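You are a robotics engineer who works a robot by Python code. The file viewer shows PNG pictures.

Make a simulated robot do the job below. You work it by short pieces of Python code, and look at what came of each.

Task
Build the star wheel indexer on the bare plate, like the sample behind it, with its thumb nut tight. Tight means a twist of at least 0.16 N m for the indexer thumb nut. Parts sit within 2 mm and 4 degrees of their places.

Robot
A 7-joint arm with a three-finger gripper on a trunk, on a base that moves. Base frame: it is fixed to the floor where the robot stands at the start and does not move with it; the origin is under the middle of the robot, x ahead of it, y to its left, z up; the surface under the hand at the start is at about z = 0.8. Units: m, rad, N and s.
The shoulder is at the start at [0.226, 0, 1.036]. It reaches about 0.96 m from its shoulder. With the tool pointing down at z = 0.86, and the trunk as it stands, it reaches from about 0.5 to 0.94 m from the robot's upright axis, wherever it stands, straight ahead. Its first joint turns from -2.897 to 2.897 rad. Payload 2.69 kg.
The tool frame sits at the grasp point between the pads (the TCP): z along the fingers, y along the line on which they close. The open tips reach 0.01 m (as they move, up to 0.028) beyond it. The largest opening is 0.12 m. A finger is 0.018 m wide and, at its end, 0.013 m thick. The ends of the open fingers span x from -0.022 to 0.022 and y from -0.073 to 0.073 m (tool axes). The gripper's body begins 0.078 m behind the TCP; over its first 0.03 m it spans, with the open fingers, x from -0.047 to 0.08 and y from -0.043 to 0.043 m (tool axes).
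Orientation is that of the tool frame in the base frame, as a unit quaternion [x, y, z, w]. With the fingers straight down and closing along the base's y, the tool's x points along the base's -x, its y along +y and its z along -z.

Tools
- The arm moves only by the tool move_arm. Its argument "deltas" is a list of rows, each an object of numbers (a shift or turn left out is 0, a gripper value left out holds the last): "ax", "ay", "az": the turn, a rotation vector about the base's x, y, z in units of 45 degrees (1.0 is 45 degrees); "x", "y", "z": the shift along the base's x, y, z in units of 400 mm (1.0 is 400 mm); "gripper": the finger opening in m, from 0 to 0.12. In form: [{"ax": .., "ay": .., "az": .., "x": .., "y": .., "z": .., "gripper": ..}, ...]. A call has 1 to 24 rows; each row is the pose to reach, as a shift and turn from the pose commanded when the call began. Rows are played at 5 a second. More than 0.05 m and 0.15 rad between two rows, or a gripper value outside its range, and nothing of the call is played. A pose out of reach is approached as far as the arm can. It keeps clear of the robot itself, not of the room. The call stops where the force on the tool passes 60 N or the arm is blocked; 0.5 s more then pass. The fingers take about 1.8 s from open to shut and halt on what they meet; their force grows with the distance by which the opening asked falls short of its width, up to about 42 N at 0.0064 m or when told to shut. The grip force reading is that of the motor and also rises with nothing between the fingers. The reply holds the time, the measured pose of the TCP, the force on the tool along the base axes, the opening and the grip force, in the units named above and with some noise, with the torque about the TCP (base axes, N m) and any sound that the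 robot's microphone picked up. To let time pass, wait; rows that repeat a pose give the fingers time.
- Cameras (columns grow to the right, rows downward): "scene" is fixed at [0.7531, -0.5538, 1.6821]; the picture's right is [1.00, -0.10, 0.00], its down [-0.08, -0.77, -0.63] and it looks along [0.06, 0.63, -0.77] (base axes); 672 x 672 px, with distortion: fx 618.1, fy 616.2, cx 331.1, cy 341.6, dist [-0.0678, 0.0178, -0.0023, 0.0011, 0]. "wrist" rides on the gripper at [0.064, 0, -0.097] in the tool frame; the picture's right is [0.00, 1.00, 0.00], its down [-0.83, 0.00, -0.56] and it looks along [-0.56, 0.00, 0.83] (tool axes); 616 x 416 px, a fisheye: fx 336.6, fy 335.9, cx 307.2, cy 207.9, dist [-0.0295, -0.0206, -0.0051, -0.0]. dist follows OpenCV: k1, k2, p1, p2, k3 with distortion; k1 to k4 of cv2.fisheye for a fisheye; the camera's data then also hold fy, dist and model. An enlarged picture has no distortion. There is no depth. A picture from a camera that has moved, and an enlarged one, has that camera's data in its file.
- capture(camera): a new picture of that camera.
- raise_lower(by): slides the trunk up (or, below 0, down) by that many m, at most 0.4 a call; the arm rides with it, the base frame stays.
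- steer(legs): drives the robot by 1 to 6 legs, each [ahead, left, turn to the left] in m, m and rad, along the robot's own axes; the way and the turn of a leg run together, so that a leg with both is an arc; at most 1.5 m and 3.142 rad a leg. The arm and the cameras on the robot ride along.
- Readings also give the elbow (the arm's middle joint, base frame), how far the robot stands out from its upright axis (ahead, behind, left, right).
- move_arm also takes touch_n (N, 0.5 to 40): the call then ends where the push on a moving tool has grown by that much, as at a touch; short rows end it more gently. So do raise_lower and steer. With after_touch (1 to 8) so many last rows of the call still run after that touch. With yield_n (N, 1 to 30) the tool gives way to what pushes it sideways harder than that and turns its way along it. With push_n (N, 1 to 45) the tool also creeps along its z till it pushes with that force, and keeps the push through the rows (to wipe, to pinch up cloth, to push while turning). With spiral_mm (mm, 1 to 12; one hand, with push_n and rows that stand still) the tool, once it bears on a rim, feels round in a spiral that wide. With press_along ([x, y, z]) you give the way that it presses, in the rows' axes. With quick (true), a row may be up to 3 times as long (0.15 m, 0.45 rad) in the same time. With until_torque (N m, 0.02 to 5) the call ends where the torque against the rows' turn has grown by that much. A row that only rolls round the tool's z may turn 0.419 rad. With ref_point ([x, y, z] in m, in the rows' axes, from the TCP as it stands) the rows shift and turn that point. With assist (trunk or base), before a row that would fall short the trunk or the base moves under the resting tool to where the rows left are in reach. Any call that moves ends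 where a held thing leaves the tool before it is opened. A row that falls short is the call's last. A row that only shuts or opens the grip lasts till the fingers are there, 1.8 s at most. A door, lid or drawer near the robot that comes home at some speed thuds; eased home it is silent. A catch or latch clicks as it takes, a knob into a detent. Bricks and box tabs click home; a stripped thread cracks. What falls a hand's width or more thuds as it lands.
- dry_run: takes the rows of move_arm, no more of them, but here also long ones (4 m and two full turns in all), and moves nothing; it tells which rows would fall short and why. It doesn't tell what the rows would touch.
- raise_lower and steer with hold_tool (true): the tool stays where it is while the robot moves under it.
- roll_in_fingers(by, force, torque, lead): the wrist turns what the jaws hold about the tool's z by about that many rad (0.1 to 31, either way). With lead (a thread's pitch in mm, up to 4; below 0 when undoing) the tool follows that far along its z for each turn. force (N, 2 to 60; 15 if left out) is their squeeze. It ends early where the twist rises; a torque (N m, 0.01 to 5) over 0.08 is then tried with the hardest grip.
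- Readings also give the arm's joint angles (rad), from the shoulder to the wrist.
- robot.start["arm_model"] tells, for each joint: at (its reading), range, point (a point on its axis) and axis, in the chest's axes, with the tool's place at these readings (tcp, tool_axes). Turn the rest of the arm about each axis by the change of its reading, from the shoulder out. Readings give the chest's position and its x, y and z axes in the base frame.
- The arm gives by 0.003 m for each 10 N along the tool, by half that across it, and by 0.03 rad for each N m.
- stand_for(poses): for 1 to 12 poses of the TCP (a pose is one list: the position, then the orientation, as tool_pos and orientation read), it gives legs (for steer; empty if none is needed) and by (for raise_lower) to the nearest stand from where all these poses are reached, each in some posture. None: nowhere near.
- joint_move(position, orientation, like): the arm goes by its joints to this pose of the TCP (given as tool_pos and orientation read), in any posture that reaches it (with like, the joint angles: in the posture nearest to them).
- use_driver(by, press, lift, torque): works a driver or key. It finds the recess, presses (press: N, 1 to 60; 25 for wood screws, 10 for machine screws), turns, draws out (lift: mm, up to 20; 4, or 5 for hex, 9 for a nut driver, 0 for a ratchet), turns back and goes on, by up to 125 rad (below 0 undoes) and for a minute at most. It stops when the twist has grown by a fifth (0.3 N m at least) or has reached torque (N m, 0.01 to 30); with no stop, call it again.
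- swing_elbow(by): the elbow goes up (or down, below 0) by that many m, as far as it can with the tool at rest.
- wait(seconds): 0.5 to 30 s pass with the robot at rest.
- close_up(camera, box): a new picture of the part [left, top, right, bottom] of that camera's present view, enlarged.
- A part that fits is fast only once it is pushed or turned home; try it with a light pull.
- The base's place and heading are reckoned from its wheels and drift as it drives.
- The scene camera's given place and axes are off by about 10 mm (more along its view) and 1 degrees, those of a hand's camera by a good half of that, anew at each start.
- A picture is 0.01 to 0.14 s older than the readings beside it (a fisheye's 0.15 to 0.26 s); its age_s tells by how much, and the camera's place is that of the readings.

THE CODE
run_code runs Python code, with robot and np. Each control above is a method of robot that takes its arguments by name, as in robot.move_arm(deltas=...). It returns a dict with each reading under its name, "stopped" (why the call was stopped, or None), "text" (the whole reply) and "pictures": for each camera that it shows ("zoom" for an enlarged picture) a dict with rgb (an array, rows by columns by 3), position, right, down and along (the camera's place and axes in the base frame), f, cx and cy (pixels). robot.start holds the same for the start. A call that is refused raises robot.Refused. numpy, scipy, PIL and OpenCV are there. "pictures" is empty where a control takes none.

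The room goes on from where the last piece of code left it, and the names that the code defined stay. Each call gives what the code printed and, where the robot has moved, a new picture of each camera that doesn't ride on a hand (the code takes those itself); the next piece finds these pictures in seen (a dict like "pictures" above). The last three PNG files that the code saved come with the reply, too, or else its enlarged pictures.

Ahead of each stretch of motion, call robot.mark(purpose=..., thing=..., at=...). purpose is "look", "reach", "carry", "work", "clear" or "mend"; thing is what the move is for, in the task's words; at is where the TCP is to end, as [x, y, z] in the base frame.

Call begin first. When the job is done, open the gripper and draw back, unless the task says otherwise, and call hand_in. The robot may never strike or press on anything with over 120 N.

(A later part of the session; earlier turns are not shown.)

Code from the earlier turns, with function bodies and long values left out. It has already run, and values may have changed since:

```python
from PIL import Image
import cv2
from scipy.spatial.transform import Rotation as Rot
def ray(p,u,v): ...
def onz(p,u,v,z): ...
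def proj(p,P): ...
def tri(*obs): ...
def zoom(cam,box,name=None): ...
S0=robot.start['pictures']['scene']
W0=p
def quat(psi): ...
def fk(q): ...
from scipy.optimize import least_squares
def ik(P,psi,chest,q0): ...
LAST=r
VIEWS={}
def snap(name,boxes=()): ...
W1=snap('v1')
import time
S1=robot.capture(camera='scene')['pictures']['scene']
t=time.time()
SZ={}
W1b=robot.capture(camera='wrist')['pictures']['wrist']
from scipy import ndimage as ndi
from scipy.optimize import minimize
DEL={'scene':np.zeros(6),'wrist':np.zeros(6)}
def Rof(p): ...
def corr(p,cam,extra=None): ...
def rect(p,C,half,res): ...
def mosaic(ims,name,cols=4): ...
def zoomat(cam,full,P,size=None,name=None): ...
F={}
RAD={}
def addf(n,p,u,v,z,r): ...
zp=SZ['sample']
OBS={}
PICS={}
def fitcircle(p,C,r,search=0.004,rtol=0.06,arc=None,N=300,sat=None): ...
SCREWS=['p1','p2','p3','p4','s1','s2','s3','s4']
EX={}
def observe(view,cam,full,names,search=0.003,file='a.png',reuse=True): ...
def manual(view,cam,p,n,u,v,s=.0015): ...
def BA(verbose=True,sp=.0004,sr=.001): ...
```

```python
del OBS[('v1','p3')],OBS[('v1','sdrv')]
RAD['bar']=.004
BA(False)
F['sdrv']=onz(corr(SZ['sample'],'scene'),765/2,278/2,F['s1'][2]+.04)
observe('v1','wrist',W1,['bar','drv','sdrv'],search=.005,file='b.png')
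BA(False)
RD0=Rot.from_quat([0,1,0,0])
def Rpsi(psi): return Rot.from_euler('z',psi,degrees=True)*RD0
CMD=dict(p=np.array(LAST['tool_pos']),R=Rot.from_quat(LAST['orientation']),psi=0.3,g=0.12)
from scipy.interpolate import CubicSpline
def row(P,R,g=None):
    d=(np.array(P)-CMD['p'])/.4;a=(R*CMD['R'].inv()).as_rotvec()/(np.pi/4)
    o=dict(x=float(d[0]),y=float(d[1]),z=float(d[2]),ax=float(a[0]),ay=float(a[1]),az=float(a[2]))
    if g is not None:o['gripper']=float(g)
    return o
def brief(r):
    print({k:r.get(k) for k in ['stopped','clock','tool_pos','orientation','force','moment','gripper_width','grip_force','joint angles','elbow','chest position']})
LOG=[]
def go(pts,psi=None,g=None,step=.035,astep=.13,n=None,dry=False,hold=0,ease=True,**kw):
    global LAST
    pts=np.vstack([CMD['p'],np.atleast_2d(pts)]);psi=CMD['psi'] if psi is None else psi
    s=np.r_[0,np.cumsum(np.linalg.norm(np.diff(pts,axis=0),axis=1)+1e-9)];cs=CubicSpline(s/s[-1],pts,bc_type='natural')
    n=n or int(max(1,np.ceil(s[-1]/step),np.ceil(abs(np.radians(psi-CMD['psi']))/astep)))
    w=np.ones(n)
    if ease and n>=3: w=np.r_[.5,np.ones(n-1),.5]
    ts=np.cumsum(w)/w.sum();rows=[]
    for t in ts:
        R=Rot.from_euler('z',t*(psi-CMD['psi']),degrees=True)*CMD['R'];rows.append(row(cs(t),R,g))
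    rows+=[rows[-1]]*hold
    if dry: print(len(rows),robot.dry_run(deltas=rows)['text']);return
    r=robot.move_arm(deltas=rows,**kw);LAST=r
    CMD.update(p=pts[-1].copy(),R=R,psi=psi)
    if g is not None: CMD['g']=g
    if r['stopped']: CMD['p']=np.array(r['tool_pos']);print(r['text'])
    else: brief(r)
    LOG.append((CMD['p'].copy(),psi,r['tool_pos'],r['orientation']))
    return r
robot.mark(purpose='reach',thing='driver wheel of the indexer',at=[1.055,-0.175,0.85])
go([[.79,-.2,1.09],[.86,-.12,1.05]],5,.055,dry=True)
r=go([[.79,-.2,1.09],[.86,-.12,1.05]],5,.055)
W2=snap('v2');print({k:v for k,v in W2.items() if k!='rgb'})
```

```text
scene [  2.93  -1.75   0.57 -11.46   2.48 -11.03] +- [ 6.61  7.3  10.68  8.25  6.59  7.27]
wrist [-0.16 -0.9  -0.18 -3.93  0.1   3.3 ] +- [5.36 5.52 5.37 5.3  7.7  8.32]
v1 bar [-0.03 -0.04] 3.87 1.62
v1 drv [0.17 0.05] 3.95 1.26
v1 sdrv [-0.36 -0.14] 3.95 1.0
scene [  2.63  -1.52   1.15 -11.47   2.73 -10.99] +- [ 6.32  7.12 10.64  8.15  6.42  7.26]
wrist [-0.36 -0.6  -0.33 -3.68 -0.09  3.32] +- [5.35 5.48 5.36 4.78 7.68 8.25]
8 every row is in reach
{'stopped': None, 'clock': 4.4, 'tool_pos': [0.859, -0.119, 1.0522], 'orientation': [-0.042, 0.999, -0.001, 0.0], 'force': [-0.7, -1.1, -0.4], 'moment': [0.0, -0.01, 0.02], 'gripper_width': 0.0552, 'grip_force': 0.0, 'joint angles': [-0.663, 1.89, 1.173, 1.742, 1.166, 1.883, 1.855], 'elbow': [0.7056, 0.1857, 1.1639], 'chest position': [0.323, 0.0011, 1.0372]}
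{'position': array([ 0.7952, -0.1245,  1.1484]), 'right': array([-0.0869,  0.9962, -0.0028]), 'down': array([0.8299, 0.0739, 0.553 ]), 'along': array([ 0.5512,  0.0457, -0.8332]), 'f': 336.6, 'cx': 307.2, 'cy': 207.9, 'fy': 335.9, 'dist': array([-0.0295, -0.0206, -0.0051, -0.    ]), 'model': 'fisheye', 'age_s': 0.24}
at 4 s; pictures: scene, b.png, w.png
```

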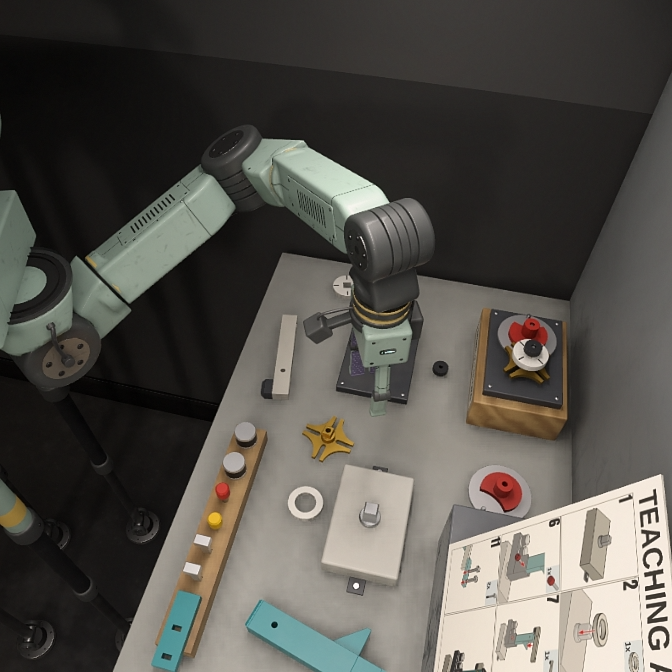

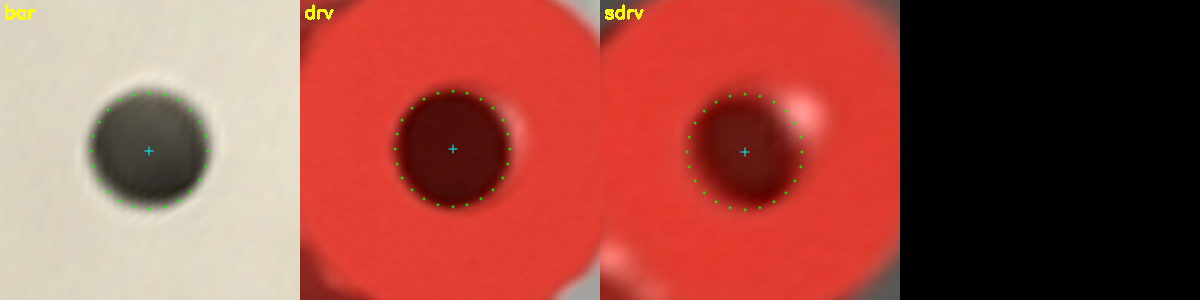

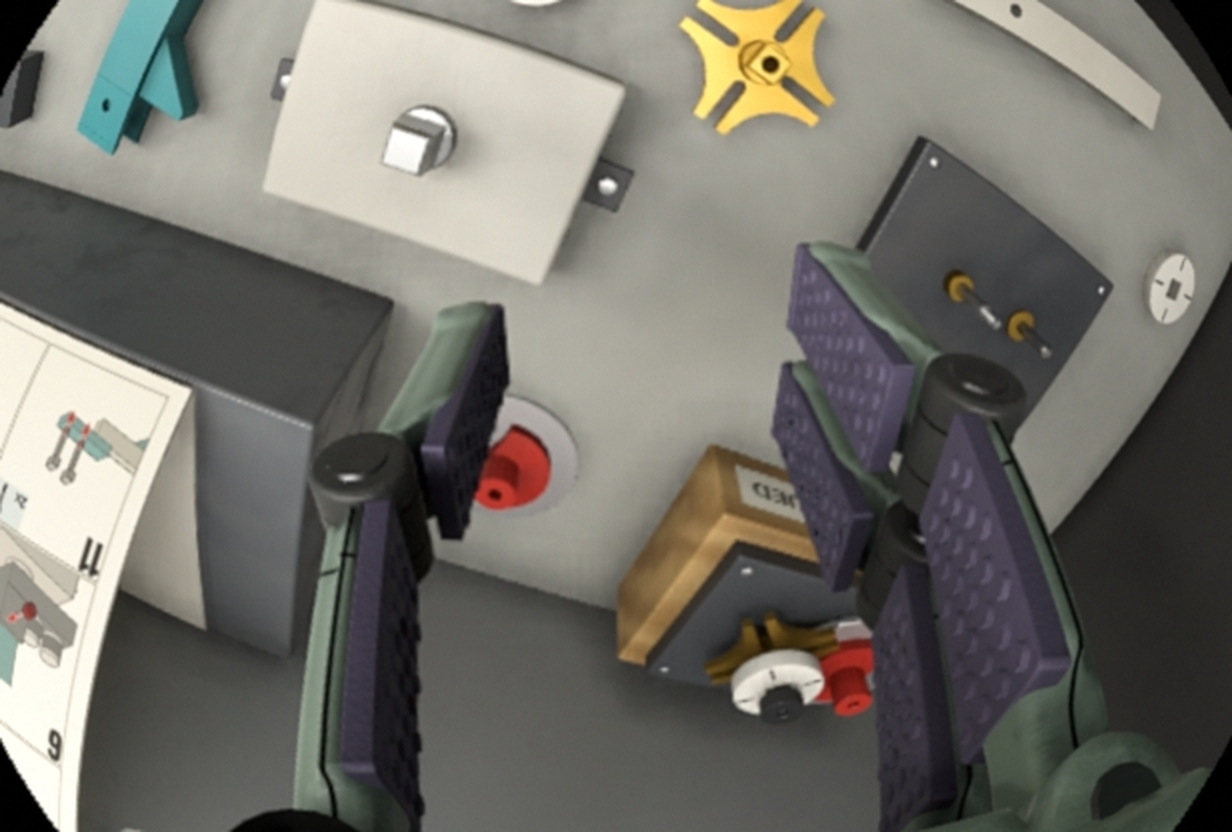

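```python
S2=seen['scene']
observe('sc','scene',S2,['star','bar'],reuse=False,file='c.png')
for n,u,v in [('pinA',1046,353),('pinB',996,324),('colA',1021,326),('colB',961,289)]: manual('v2','wrist',W2,n,u/2-.25,v/2-.25)
observe('v2','wrist',W2,['star','bar','drv','dial'],search=.008)
BA(False)
observe('v2','wrist',W2,['star','bar','drv','dial','p1','p3','s3','s4','sdrv','pinA','pinB','colA','colB'],search=.003)
BA()
ZF1=zoom('wrist',[190,135,330,275],'b.png');ZF2=zoom('wrist',[320,115,505,300],'c.png')
```

```text
sc star [-0.05 -0.12] 4.3 1.76
sc bar [-0.01  0.08] 4.03 1.59
v2 star [0.32 6.26] 4.32 1.86
v2 bar [0.81 6.18] 3.96 1.67
v2 drv [-0.68  6.65] 3.95 1.26
v2 dial [0.57 5.47] 26.9 1.16
scene [  5.21  -1.26  -9.71  -7.15  -5.2  -21.32] +- [6.07 5.92 6.02 4.11 3.5  4.39]
wrist [-0.7  -3.73 -0.53 -3.87 10.44 -6.19] +- [5.14 5.44 5.3  3.74 3.41 4.29]
v2 star [-0.02  0.02] 4.44 1.87
v2 bar [-0.02  0.03] 4.07 1.68
v2 drv [0.01 0.01] 4.04 1.27
v2 dial [0.04 0.02] 27.72 1.15
v2 p1 [-0.11 -0.63] 3.4 0.63
v2 p3 [-0.    0.07] 3.57 0.62
v2 s3 [ 0.36 -0.01] 3.53 0.58
v2 s4 [ 0.57 -0.02] 3.58 0.6
v2 sdrv [0.16 0.28] 3.95 1.03
v2 pinA [0.43 0.26] 2.47 0.77
v2 pinB [0.06 0.19] 2.0 1.02
v2 colA [ 0.3  -0.22] 9.87 0.82
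v2 colB [-0.29 -0.41] 7.76 0.85
scene [  5.34  -2.12  -8.96  -8.02  -5.86 -22.3 ] +- [6.   5.75 5.99 3.56 3.2  4.09]
wrist [-0.32 -4.06 -0.17 -3.88 11.   -7.23] +- [5.12 5.47 5.29 3.21 3.17 4.07]
v1 [-0.09  0.12  0.02  0.22 -0.05 -0.22]
v2 [ 0.08 -0.12 -0.03 -0.18 -0.    0.34]
bar [0.7316 0.0802 0.8244] [5.4 5.1 5.6] {'sc': 0.04, 'v1': 0.06, 'v2': 0.05}
colA [0.9151 0.1358 0.827 ] [5.6 5.4 5.7] {'sc': 0.07, 'v2': 0.07}
colB [0.8973 0.0791 0.8328] [5.6 5.3 5.7] {'sc': 0.18, 'v2': 0.18}
dial [0.8625 0.2815 0.8199] [5.6 5.4 5.8] {'sc': 0.09, 'v1': 0.1, 'v2': 0.09}
drv [ 1.0575 -0.1698  0.8432] [6.  5.7 5.6] {'sc': 0.05, 'v1': 0.07, 'v2': 0.04}
nut [1.0084 0.0714 0.8208] [23.4 57.3 79. ] {'sc': 0.0}
p1 [0.8802 0.1999 0.8227] [5.6 5.4 5.7] {'sc': 0.21, 'v1': 0.17, 'v2': 0.27}
p2 [0.9802 0.1685 0.8227] [5.8 5.5 5.7] {'sc': 0.01}
p3 [0.8326 0.0487 0.8227] [5.5 5.2 5.7] {'sc': 0.02, 'v2': 0.06}
p4 [0.9327 0.0171 0.8227] [5.7 5.4 5.7] {'sc': 0.05}
pinA [0.9151 0.1358 0.861 ] [5.6 5.4 5.7] {'sc': 0.04, 'v2': 0.05}
pinB [0.8973 0.0791 0.8772] [5.6 5.3 5.6] {'sc': 0.08, 'v2': 0.07}
ring [ 0.7578 -0.1639  0.8157] [5.6 5.2 5.6] {'sc': 0.05, 'v1': 0.05}
s1 [1.1067 0.1281 0.8924] [6.  5.7 5.6] {'sc': 0.13}
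s2 [1.2067 0.0965 0.8924] [6.2 5.9 5.6] {'sc': 0.01}
s3 [ 1.0593 -0.0233  0.8924] [5.9 5.6 5.6] {'sc': 0.08, 'v1': 0.1, 'v2': 0.1}
s4 [ 1.1592 -0.0548  0.8923] [6.2 5.8 5.6] {'sc': 0.09, 'v1': 0.24, 'v2': 0.1}
sdrv [1.1417 0.0645 0.9332] [6.  5.7 5.6] {'sc': 0.05, 'v1': 0.04, 'v2': 0.08}
star [ 0.8006 -0.0525  0.8363] [5.5 5.2 5.5] {'sc': 0.06, 'v1': 0.04, 'v2': 0.01}
at 4 s; pictures: a.png, b.png, c.png
```

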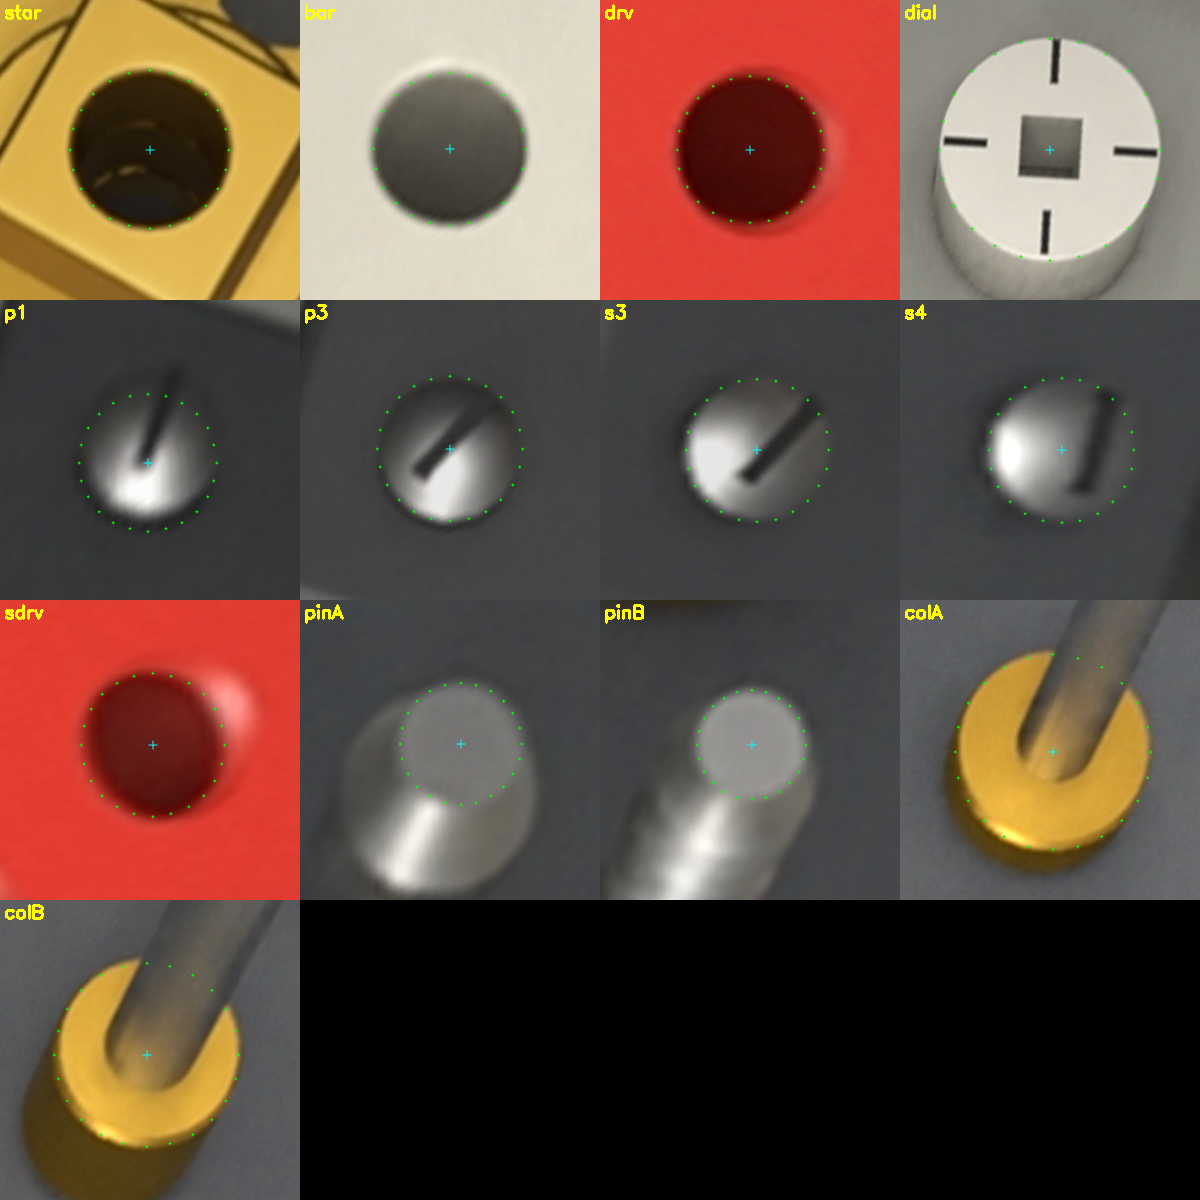

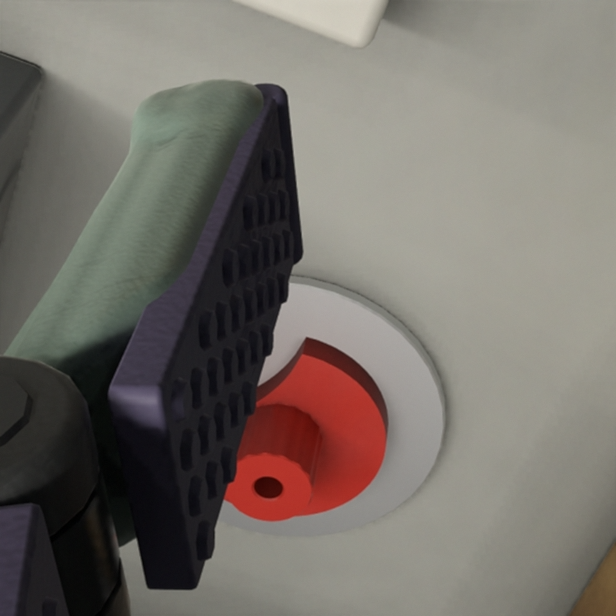

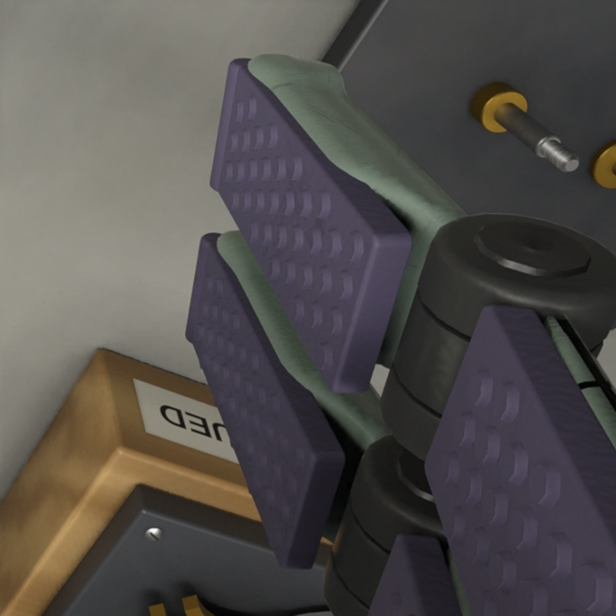

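```python
for v in VIEWS:
    rr=VIEWS[v]['r'];pp=VIEWS[v]['p'];Rt=Rot.from_quat(rr['orientation']).as_matrix()
    print(v,Rt.T@(pp['position']-np.array(rr['tool_pos'])),(Rt.T@Rof(pp)).T.ravel())
Rt=RD0.as_matrix();print(Rt.T@(W0['position']-np.array(robot.start['tool_pos'])),(Rt.T@Rof(W0)).T.ravel())
MR=Rot.from_matrix([Rot.from_quat(VIEWS[v]['r']['orientation']).as_matrix().T@Rof(VIEWS[v]['p']) for v in VIEWS]+[Rt.T@Rof(W0)]).mean().as_matrix();MP=np.array([.0638,-.0007,-.0965])
def camdir(p,u,v): return Rof(p).T@ray(p,u,v)[1]
pads=[(ZF1,-1,0,[(286,90),(303,256),(160,395),(197,588)]),(ZF2,1,1,[(231,62),(210,186),(378,240),(334,391)]),(ZF2,1,-1,[(202,237),(185,337),(318,455),(281,567)])]
def fres(x,free):
    cx,cy,zt,zb,a,b,b2,dw=x[:8];Rm=MR@Rot.from_rotvec(x[8:11]).as_matrix();out=[]
    for z,sy,k,uv in pads:
        for (u,v),(sx,zz,bb,w) in zip(uv,[(1,zt,b,0),(-1,zt,b,0),(1,zb,b2,dw),(-1,zb,b2,dw)]):
            d=Rm@camdir(z,u,v);w=np.array([k*a+sx*bb,sy*(.0276+w),zz])-np.array([cx,cy,MP[2]]);out+=list((w-d*(w@d))/.0002)
    return np.r_[out,(x[8:11]-DEL['wrist'][3:])/free,dw/.0003]
for free in (.0001,.004,.05):
    s=least_squares(fres,np.r_[.064,0,.026,-.01,.013,.009,.009,0,DEL['wrist'][3:]],args=(free,),x_scale=1e-3);print((s.x*1000).round(2),np.sqrt(np.mean(s.fun**2)))
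print('BA cam in tool',MP+MR@DEL['wrist'][:3])
a=rect(corr(SZ['driver'],'scene'),F['drv']-[0,0,.022],.06,.0002)
b=rect(corr(SZ['sample'],'scene'),F['sdrv']-[0,0,.022],.06,.0002)
zs=zoomat('wrist',W2,F['star'],size=120);PICS[('v2','starbig')]=zs
c=rect(corr(zs,'wrist',EX['v2']),F['star']-[0,0,.022],.06,.0002)
d=rect(corr(PICS[('sc','star')],'scene'),F['star']-[0,0,.022],.06,.0002)
mosaic([a,b,c,d],'a.png',2)
```

```text
v1 [ 0.0634 -0.0013 -0.0965] [ 0.0027  1.     -0.0003 -0.8316  0.0021 -0.5554 -0.5554  0.0018  0.8316]
v2 [ 0.064  -0.0003 -0.0962] [ 0.0029  1.      0.0008 -0.8331  0.0029 -0.5531 -0.5531  0.001   0.8331]
[ 0.0638 -0.0008 -0.0965] [ 0.0044  1.      0.0013 -0.8311  0.0043 -0.5561 -0.5561  0.0014  0.8311]
[ 61.2   -8.09  19.4  -26.04  12.79   8.79   8.52   1.61  -3.87  11.
  -7.19] 1.4415076151235269
[ 60.93  -7.79  19.49 -26.08  12.75   8.77   8.48   1.51  -0.33   8.53
   2.82] 1.0722021179987362
[ 59.72  -7.39  20.26 -25.91  12.64   8.73   8.36   1.31  10.77   5.33
   4.72] 0.9278666344478314
BA cam in tool [ 0.0673 -0.001  -0.0944]
at 4 s; pictures: a.png
```

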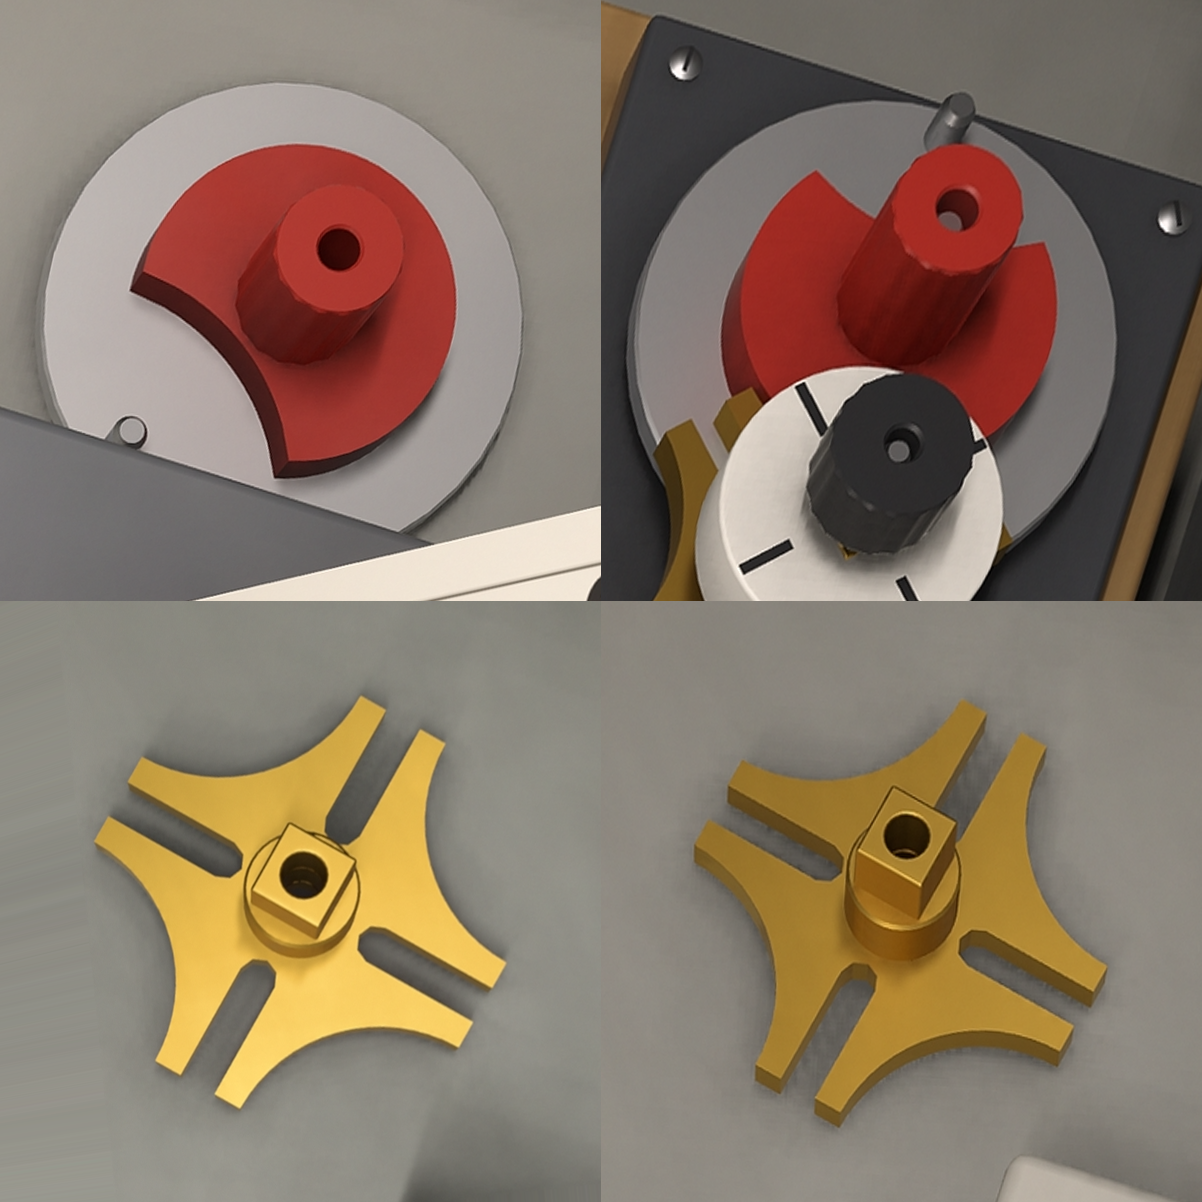

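```python
CAMPRIOR=[np.array([.061,-.0078,-.0965]),np.array([.001,.0007,.0001])]
def BA(verbose=True,sp=.0004,sr=.001):
    names=sorted({n for v,n in OBS});views=sorted({v for (v,n),o in OBS.items() if o['cam']=='wrist'})
    x0=np.r_[DEL['scene'],DEL['wrist'],np.concatenate([EX.get(v,np.zeros(6)) for v in views]),np.concatenate([F[n] for n in names])]
    def un(x):
        k=12+6*len(views);return {'scene':x[:6],'wrist':x[6:12]},dict(zip(views,x[12:k].reshape(-1,6))),dict(zip(names,x[k:].reshape(-1,3)))
    def res(x,det=False):
        D,E,P=un(x);out=[];dd={};RD={k:Rot.from_rotvec(d[3:]).as_matrix() for k,d in D.items()};RE={k:Rot.from_rotvec(d[3:]).as_matrix() for k,d in E.items()}
        for (v,n),o in OBS.items():
            pos=o['pos']+o['R']@D[o['cam']][:3];d=o['R']@RD[o['cam']]@o['d']
            if v in E: pos=pos+E[v][:3];d=RE[v]@d
            w=P[n]-pos;e=w-d*(w@d);out.append(e/o['s']);dd[(v,n)]=e
        if det: return dd
        out+=[D['scene'][:3]/.012,D['scene'][3:]/.017,(MP+MR@D['wrist'][:3]-CAMPRIOR[0])/CAMPRIOR[1],D['wrist'][3:]/.01]
        for v in views: out+=[E[v][:3]/sp,E[v][3:]/sr]
        for n in names: out.append((P[n]-F[n])/.1)
        for a,b in (('pinA','colA'),('pinB','colB')): out.append((P[a]-P[b])[:2]/.0002)
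        for g in 'ps':
            for i in '234': out.append([(P[g+i][2]-P[g+'1'][2])/.0002])
        for i in '234': out.append([(np.linalg.norm(P['p'+i]-P['p1'])-np.linalg.norm(P['s'+i]-P['s1']))/.0002])
        return np.concatenate(out)
    s=least_squares(res,x0,loss='soft_l1',f_scale=2,x_scale=1e-3);D,E,P=un(s.x);dd=res(s.x,True)
    sd=np.sqrt(np.diag(np.linalg.inv(s.jac.T@s.jac)));sD,sE,sP=un(sd)
    DEL.update(D);EX.update(E);F.update(P)
    for k in D: print(k,(D[k]*1000).round(2),'+-',(sD[k]*1000).round(2))
    print('cam in tool',MP+MR@D['wrist'][:3])
    if verbose:
        for v in views: print(v,(E[v]*1000).round(2))
        for n in names: print(n,P[n].round(4),(sP[n]*1000).round(1),{v:round(float(np.linalg.norm(e))*1000,2) for (v,m),e in dd.items() if m==n})
BA(False);print(F['drv'])
T=F['drv'].copy()
robot.mark(purpose='reach',thing='driver wheel of the indexer',at=[float(T[0]),float(T[1]),0.846])
pts=[[.99,-.15,1.0],[T[0],T[1],.895]]
go(pts,0,.05,dry=True)
r=go(pts,0,.05)
W3=snap('v3');print({k:v for k,v in W3.items() if k!='rgb'})
```

```text
scene [ 12.1    1.25 -16.04  -7.39  -5.19 -22.24] +- [2.45 2.68 1.95 3.52 3.05 3.9 ]
wrist [-7.08  2.18  1.46 -4.39 11.23 -6.55] +- [0.7  0.83 0.56 3.19 3.   3.86]
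cam in tool [ 0.0611 -0.0078 -0.0965]
[ 1.065  -0.176   0.8445]
9 every row is in reach
{'stopped': None, 'clock': 6.7, 'tool_pos': [1.0638, -0.1777, 0.8939], 'orientation': [0.001, 1.0, -0.001, 0.002], 'force': [0.8, 0.8, -0.5], 'moment': [0.03, -0.01, -0.01], 'gripper_width': 0.0498, 'grip_force': 0.2, 'joint angles': [-0.206, 1.693, 1.506, 0.956, 1.508, 1.691, 2.391], 'elbow': [0.7811, 0.0412, 1.0838], 'chest position': [0.323, 0.0012, 1.0372]}
{'position': array([ 0.9994, -0.177 ,  0.99  ]), 'right': array([-0.004 ,  1.    , -0.0038]), 'down': array([0.8286, 0.0055, 0.5598]), 'along': array([ 0.5598, -0.0009, -0.8286]), 'f': 336.6, 'cx': 307.2, 'cy': 207.9, 'fy': 335.9, 'dist': array([-0.0295, -0.0206, -0.0051, -0.    ]), 'model': 'fisheye', 'age_s': 0.249}
at 7 s; pictures: scene, w.png
```

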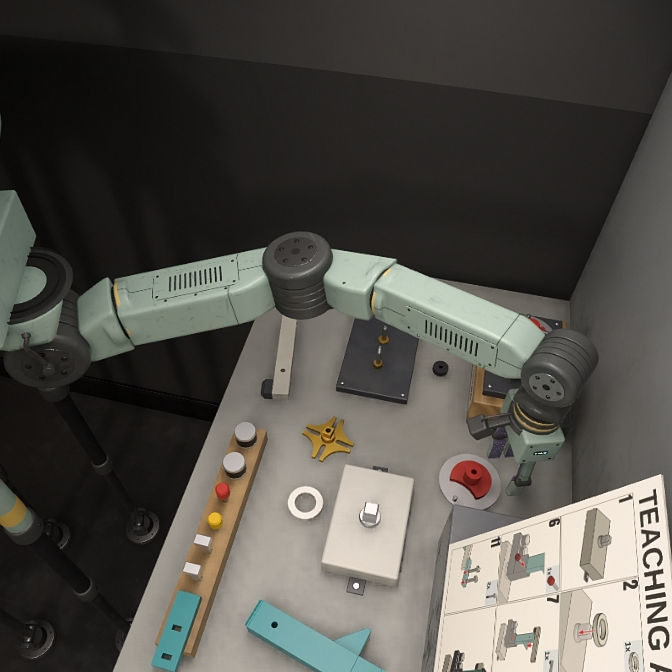

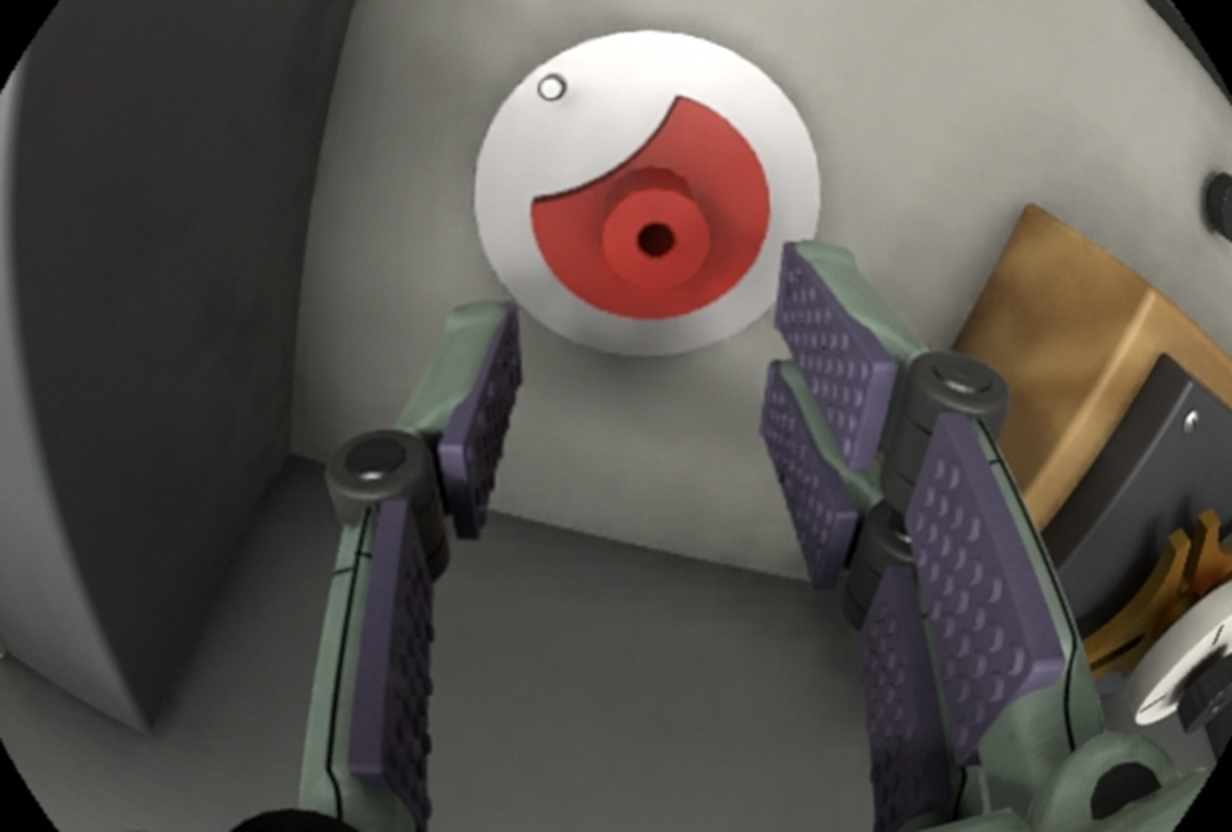

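```python
print(LAST['text'])
S3=robot.capture(camera='scene')['pictures']['scene']
X,e=tri((corr(S3,'scene'),473.5,471.5),(corr(W3,'wrist'),656/2,239/2));print(X,e)
F['drv2']=X;RAD['drv2']=.0042
observe('sc','scene',S3,['drv2'],file='b.png')
observe('v3','wrist',W3,['drv2','s3'])
BA()
for n in ['star','pinA','pinB','nut','ring']:
    z=zoomat('scene',S3,F[n]);P,rr,sc,vis=fitcircle(corr(z,'scene'),F[n],RAD[n]);print(n,((P-F[n])*1000).round(2),sc)
zd=zoomat('scene',S3,F['drv2']);zw=zoom('wrist',[225,5,425,205])
a=rect(corr(zd,'scene'),F['drv2']-[0,0,.022],.06,.0002)
b=rect(corr(zw,'wrist',EX['v3']),F['drv2']-[0,0,.022],.06,.0002)
mosaic([a,b],'b.png',2)
zf=zoom('scene',[440,400,560,520],'c.png')
```

```text
clock: 6.7
tool_pos: [1.0638, -0.1777, 0.8939]
orientation: [0.001, 1.0, -0.001, 0.002]
force: [0.8, 0.8, -0.5]
moment: [0.03, -0.01, -0.01]
gripper_width: 0.0498
grip_force: 0.2
joint angles: [-0.206, 1.693, 1.506, 0.956, 1.508, 1.691, 2.391]
elbow: [0.7811, 0.0412, 1.0838]
joints allow a turn about the tool's z of: [0.524, -5.411]
trunk travel left (down, up): [-0.613, 0.0]
robot x, y, heading: [0.1946, -0.0005, 0.003]
stands out: [0.917, 0.306, 0.306, 0.306]
chest position: [0.323, 0.0012, 1.0372]
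chest axes: [[1.0, 0.0051, 0.0], [-0.0051, 1.0, -0.0001], [0.0, 0.0001, 1.0]]
[ 1.0162 -0.1798  0.9091] [0.0132, 0.0132]
sc drv2 [-2.86 -1.67] 3.97 0.3
v3 drv2 [ 0.48 -1.92] 3.97 0.32
v3 s3 [-0.22 -2.84] 3.4 0.23
scene [ 12.6   -1.22 -19.66 -10.58  -3.52 -20.44] +- [2.37 2.7  1.5  3.57 2.72 2.94]
wrist [-7.21  2.2   1.47 -6.09  7.35 -4.5 ] +- [0.7  0.83 0.56 1.88 2.74 3.8 ]
cam in tool [ 0.0611 -0.0079 -0.0965]
v1 [-0.36 -0.06  0.22  0.18  0.11  0.29]
v2 [ 0.79 -0.11 -0.41 -0.58 -0.14  0.9 ]
v3 [-0.26  0.18  0.15  0.43 -0.08 -1.19]
bar [0.7402 0.0749 0.8236] [1.4 1.7 1.3] {'sc': 0.08, 'v1': 0.09, 'v2': 0.04}
colA [0.9253 0.1306 0.826 ] [1.5 1.9 1.6] {'sc': 0.03, 'v2': 0.05}
colB [0.9072 0.0739 0.8314] [1.4 1.7 1.5] {'sc': 0.18, 'v2': 0.18}
dial [0.8726 0.2767 0.8192] [1.8 2.3 1.9] {'sc': 0.07, 'v1': 0.07, 'v2': 0.12}
drv [ 1.0678 -0.1779  0.843 ] [1.3 1.4 1. ] {'sc': 0.08, 'v1': 0.1, 'v2': 0.12}
drv2 [ 1.0171 -0.1817  0.9053] [1.2 0.9 1.7] {'sc': 0.23, 'v3': 0.23}
nut [1.0192 0.0655 0.8196] [23.  56.9 79. ] {'sc': 0.0}
p1 [0.8902 0.1948 0.822 ] [1.7 2.2 1.6] {'sc': 0.22, 'v1': 0.19, 'v2': 0.25}
p2 [0.9909 0.1629 0.822 ] [1.6 2.1 1.6] {'sc': 0.01}
p3 [0.8418 0.0428 0.822 ] [1.3 1.6 1.6] {'sc': 0.03, 'v2': 0.08}
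p4 [0.9426 0.0108 0.822 ] [1.3 1.6 1.6] {'sc': 0.02}
pinA [0.9252 0.1306 0.8602] [1.5 1.9 1.4] {'sc': 0.06, 'v2': 0.09}
pinB [0.9072 0.0739 0.8763] [1.4 1.7 1.3] {'sc': 0.06, 'v2': 0.06}
ring [ 0.7658 -0.1708  0.8144] [1.2 1.5 1.5] {'sc': 0.03, 'v1': 0.03}
s1 [1.118  0.1216 0.8928] [1.6 2.1 1. ] {'sc': 0.13}
s2 [1.2187 0.0897 0.8928] [1.7 2.2 1. ] {'sc': 0.01}
s3 [ 1.0695 -0.0304  0.8928] [1.3 1.6 1. ] {'sc': 0.43, 'v1': 0.18, 'v2': 0.2, 'v3': 1.18}
s4 [ 1.1705 -0.0623  0.8928] [1.4 1.7 1. ] {'sc': 0.12, 'v1': 0.29, 'v2': 0.1}
sdrv [1.1533 0.058  0.9336] [1.5 1.8 1.1] {'sc': 0.1, 'v1': 0.05, 'v2': 0.14}
star [ 0.8092 -0.0589  0.8356] [1.2 1.5 1. ] {'sc': 0.09, 'v1': 0.05, 'v2': 0.07}
star [ 0.07 -0.07  0.  ] 1.744317839897132
pinA [ 0.02 -0.08  0.  ] 0.8940755944928678
pinB [ 0.03 -0.09  0.  ] 1.018333693533283
nut [ 0.06 -0.    0.  ] 0.9521537571117853
ring [0.07 0.   0.  ] 1.3228370324152083
at 7 s; pictures: a.png, b.png, c.png
```

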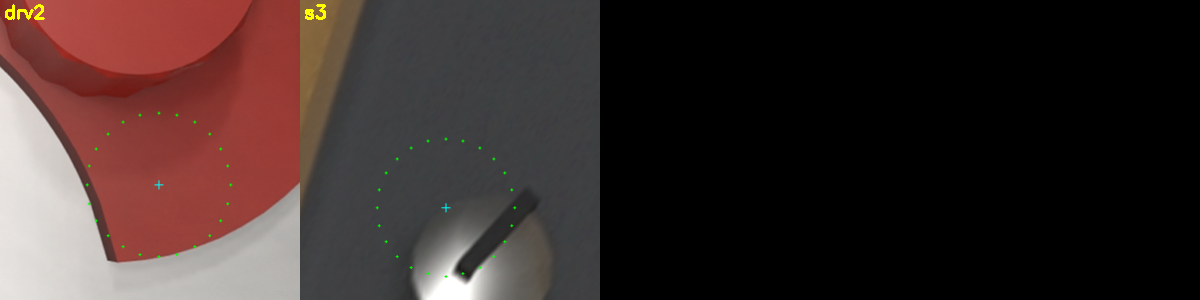

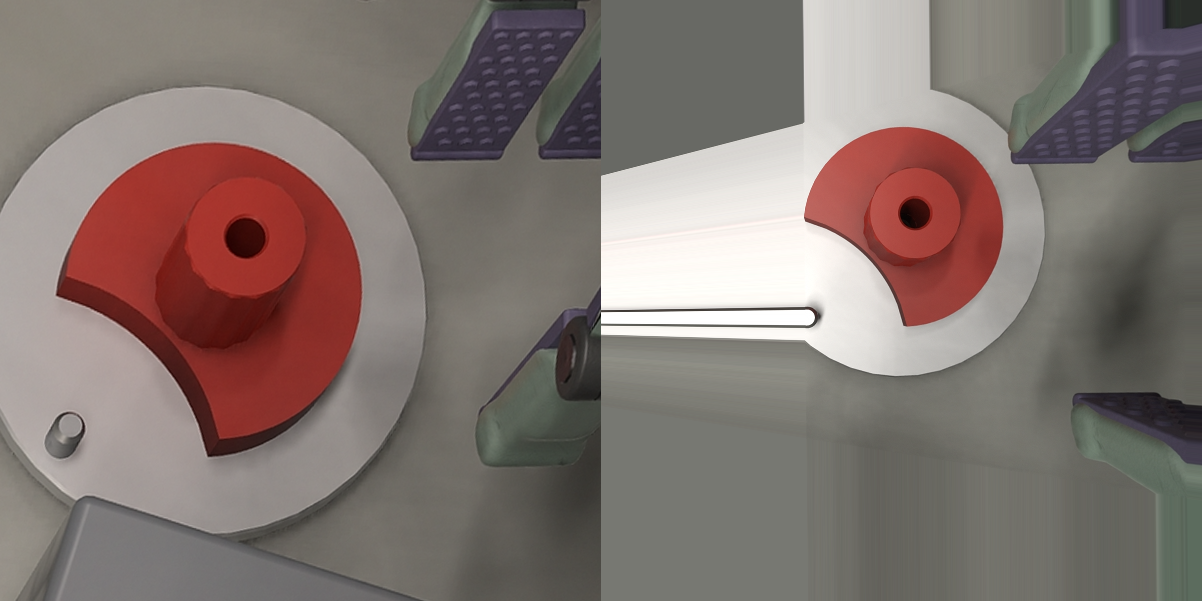

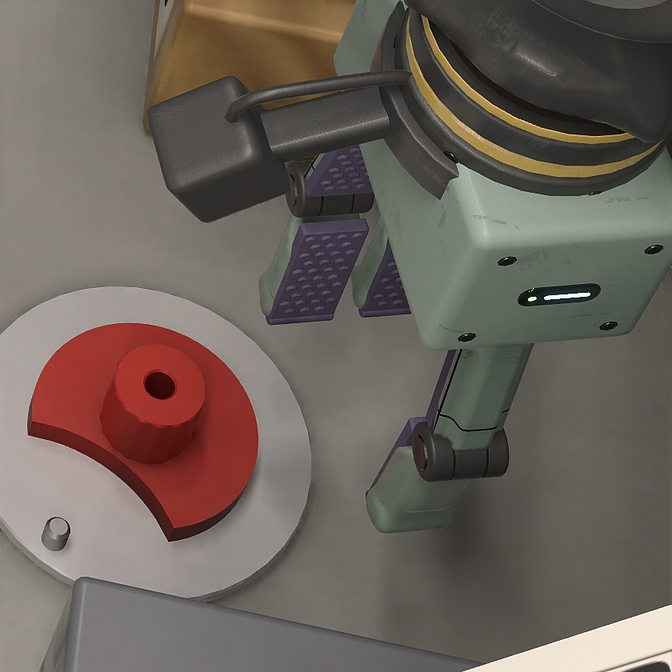

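```python
for k in [('sc','drv2'),('v3','drv2'),('v3','s3')]: OBS.pop(k);PICS.pop(k)
EX.pop('v3');BA(False)
print(onz(corr(S3,'scene'),473.5,471.5,.8445),onz(corr(zf,'scene'),159,384,.8445),onz(corr(W3,'wrist'),328,119.5,.8445))
time.sleep(1)
S3b=robot.capture(camera='scene')['pictures']['scene']
W3b=snap('v3');print({k:v for k,v in W3b.items() if k!='rgb'})
zf2=zoom('scene',[420,400,540,520],'c.png')
```

```text
scene [ 12.08   1.24 -16.06  -7.42  -5.11 -22.22] +- [2.45 2.68 1.95 3.52 3.05 3.9 ]
wrist [-7.09  2.2   1.47 -4.44 11.17 -6.51] +- [0.7  0.83 0.56 3.19 3.   3.86]
cam in tool [ 0.0611 -0.0078 -0.0965]
[ 1.0222 -0.1517  0.8445] [ 1.0153 -0.1477  0.8445] [ 1.0525 -0.1736  0.8445]
{'position': array([ 0.9997, -0.1767,  0.99  ]), 'right': array([-0.0043,  1.    , -0.004 ]), 'down': array([0.8282, 0.0059, 0.5604]), 'along': array([ 0.5604, -0.0009, -0.8282]), 'f': 336.6, 'cx': 307.2, 'cy': 207.9, 'fy': 335.9, 'dist': array([-0.0295, -0.0206, -0.0051, -0.    ]), 'model': 'fisheye', 'age_s': 0.239}
at 7 s; pictures: w.png, c.png
```

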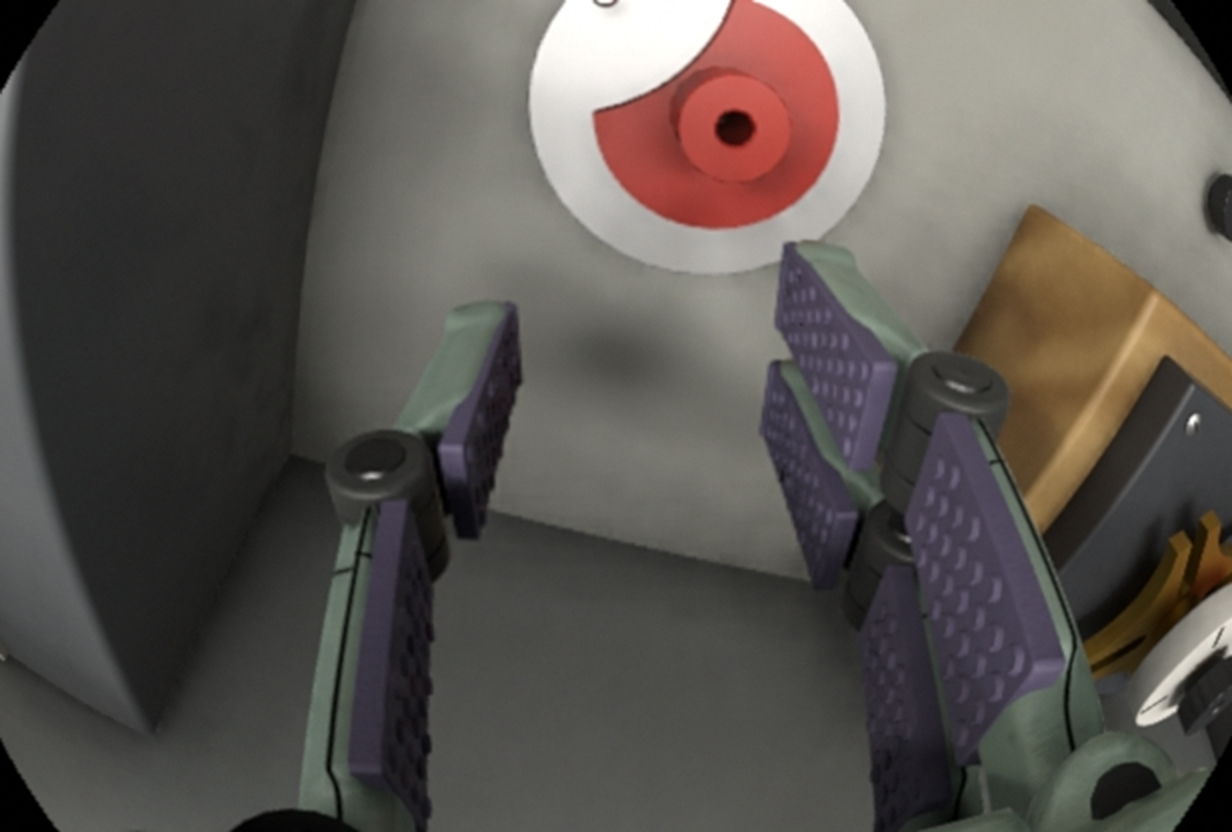

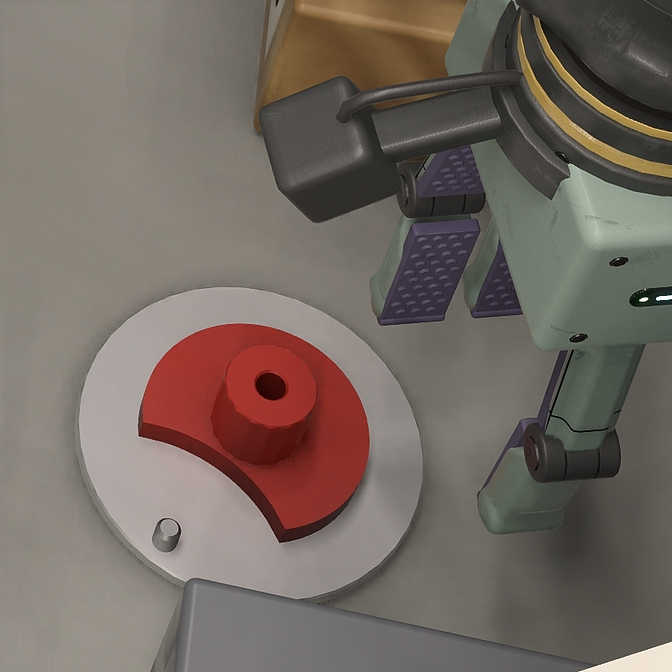

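```python
W3=W3b;S3=S3b
X,e=tri((corr(zf2,'scene'),270,385),(corr(W3,'wrist'),734/2,128/2));print(X,e)
F['drv2']=onz(corr(zf2,'scene'),270,385,F['drv'][2])
observe('sc','scene',S3,['drv2'],file='b.png')
observe('v3','wrist',W3,['drv2','s3'],search=.008)
BA(False)
observe('v3','wrist',W3,['drv2','s3'],search=.002)
BA()
zw=zoom('wrist',[260,0,450,190])
a=rect(corr(zf2,'scene'),F['drv2']-[0,0,.022],.06,.0002)
b=rect(corr(zw,'wrist',EX['v3']),F['drv2']-[0,0,.022],.06,.0002)
mosaic([a,b],'b.png',2)
ZF3=zoom('wrist',[320,115,505,300],'c.png')
```

```text
[ 1.0173 -0.1575  0.8594] [0.0067, 0.0067]
sc drv2 [ 0.02 -0.34] 4.14 1.44
v3 drv2 [ 3.9 -4.5] 4.36 0.29
v3 s3 [ 1.5  -5.92] 3.48 0.6
scene [  9.28  -1.35 -20.8  -11.96   1.89 -15.36] +- [2.35 2.79 1.69 3.71 2.62 3.14]
wrist [-7.24  2.08  1.39 -5.34  2.17 -0.18] +- [0.7  0.84 0.57 1.95 2.62 4.1 ]
cam in tool [ 0.0613 -0.0079 -0.0965]
v3 drv2 [ 0.17 -0.04] 4.45 0.3
v3 s3 [-0.49  0.01] 3.54 0.6
scene [  9.31  -1.32 -20.85 -11.9    1.88 -15.33] +- [2.34 2.79 1.68 3.71 2.61 3.13]
wrist [-7.25  2.09  1.4  -5.32  2.23 -0.15] +- [0.7  0.84 0.57 1.95 2.62 4.1 ]
cam in tool [ 0.0613 -0.0079 -0.0965]
v1 [-0.56  0.01  0.39  0.26 -0.16  0.16]
v2 [ 1.75 -0.46 -0.65 -0.84 -0.38  0.33]
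v3 [-0.29  0.46  0.14  0.59  0.43 -0.48]
bar [0.7423 0.0746 0.8222] [1.4 1.8 1.4] {'sc': 0.06, 'v1': 0.1, 'v2': 0.08}
colA [0.9282 0.1292 0.8244] [1.5 1.9 1.7] {'sc': 0.05, 'v2': 0.07}
colB [0.9096 0.0724 0.8301] [1.4 1.8 1.6] {'sc': 0.18, 'v2': 0.19}
dial [0.8764 0.2763 0.8171] [1.9 2.4 2. ] {'sc': 0.08, 'v1': 0.11, 'v2': 0.08}
drv [ 1.0686 -0.1809  0.8423] [1.4 1.4 1.1] {'sc': 0.06, 'v1': 0.1, 'v2': 0.08}
drv2 [ 1.0196 -0.1516  0.8405] [1.2 1.1 2.4] {'sc': 0.17, 'v3': 0.17}
nut [1.0217 0.063  0.8186] [23.4 56.6 79.1] {'sc': 0.0}
p1 [0.8934 0.1938 0.8203] [1.7 2.3 1.7] {'sc': 0.21, 'v1': 0.17, 'v2': 0.27}
p2 [0.9941 0.1612 0.8203] [1.7 2.2 1.7] {'sc': 0.0}
p3 [0.8439 0.042  0.8203] [1.4 1.7 1.7] {'sc': 0.02, 'v2': 0.05}
p4 [0.9447 0.0092 0.8203] [1.4 1.6 1.7] {'sc': 0.05}
pinA [0.9281 0.1293 0.8588] [1.5 1.9 1.5] {'sc': 0.05, 'v2': 0.08}
pinB [0.9096 0.0724 0.8752] [1.4 1.8 1.4] {'sc': 0.07, 'v2': 0.08}
ring [ 0.7661 -0.172   0.8142] [1.2 1.6 1.6] {'sc': 0.02, 'v1': 0.02}
s1 [1.121  0.1188 0.8918] [1.8 2.1 1. ] {'sc': 0.11}
s2 [1.2217 0.0861 0.8918] [1.8 2.2 1. ] {'sc': 0.0}
s3 [ 1.0715 -0.0331  0.8918] [1.4 1.6 1. ] {'sc': 0.27, 'v1': 0.18, 'v2': 0.15, 'v3': 0.48}
s4 [ 1.1724 -0.0658  0.8917] [1.6 1.7 1. ] {'sc': 0.11, 'v1': 0.31, 'v2': 0.14}
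sdrv [1.156  0.055  0.9325] [1.6 1.8 1.2] {'sc': 0.07, 'v1': 0.06, 'v2': 0.12}
star [ 0.8104 -0.0599  0.8346] [1.2 1.5 1.1] {'sc': 0.08, 'v1': 0.07, 'v2': 0.1}
at 7 s; pictures: a.png, b.png, c.png
```

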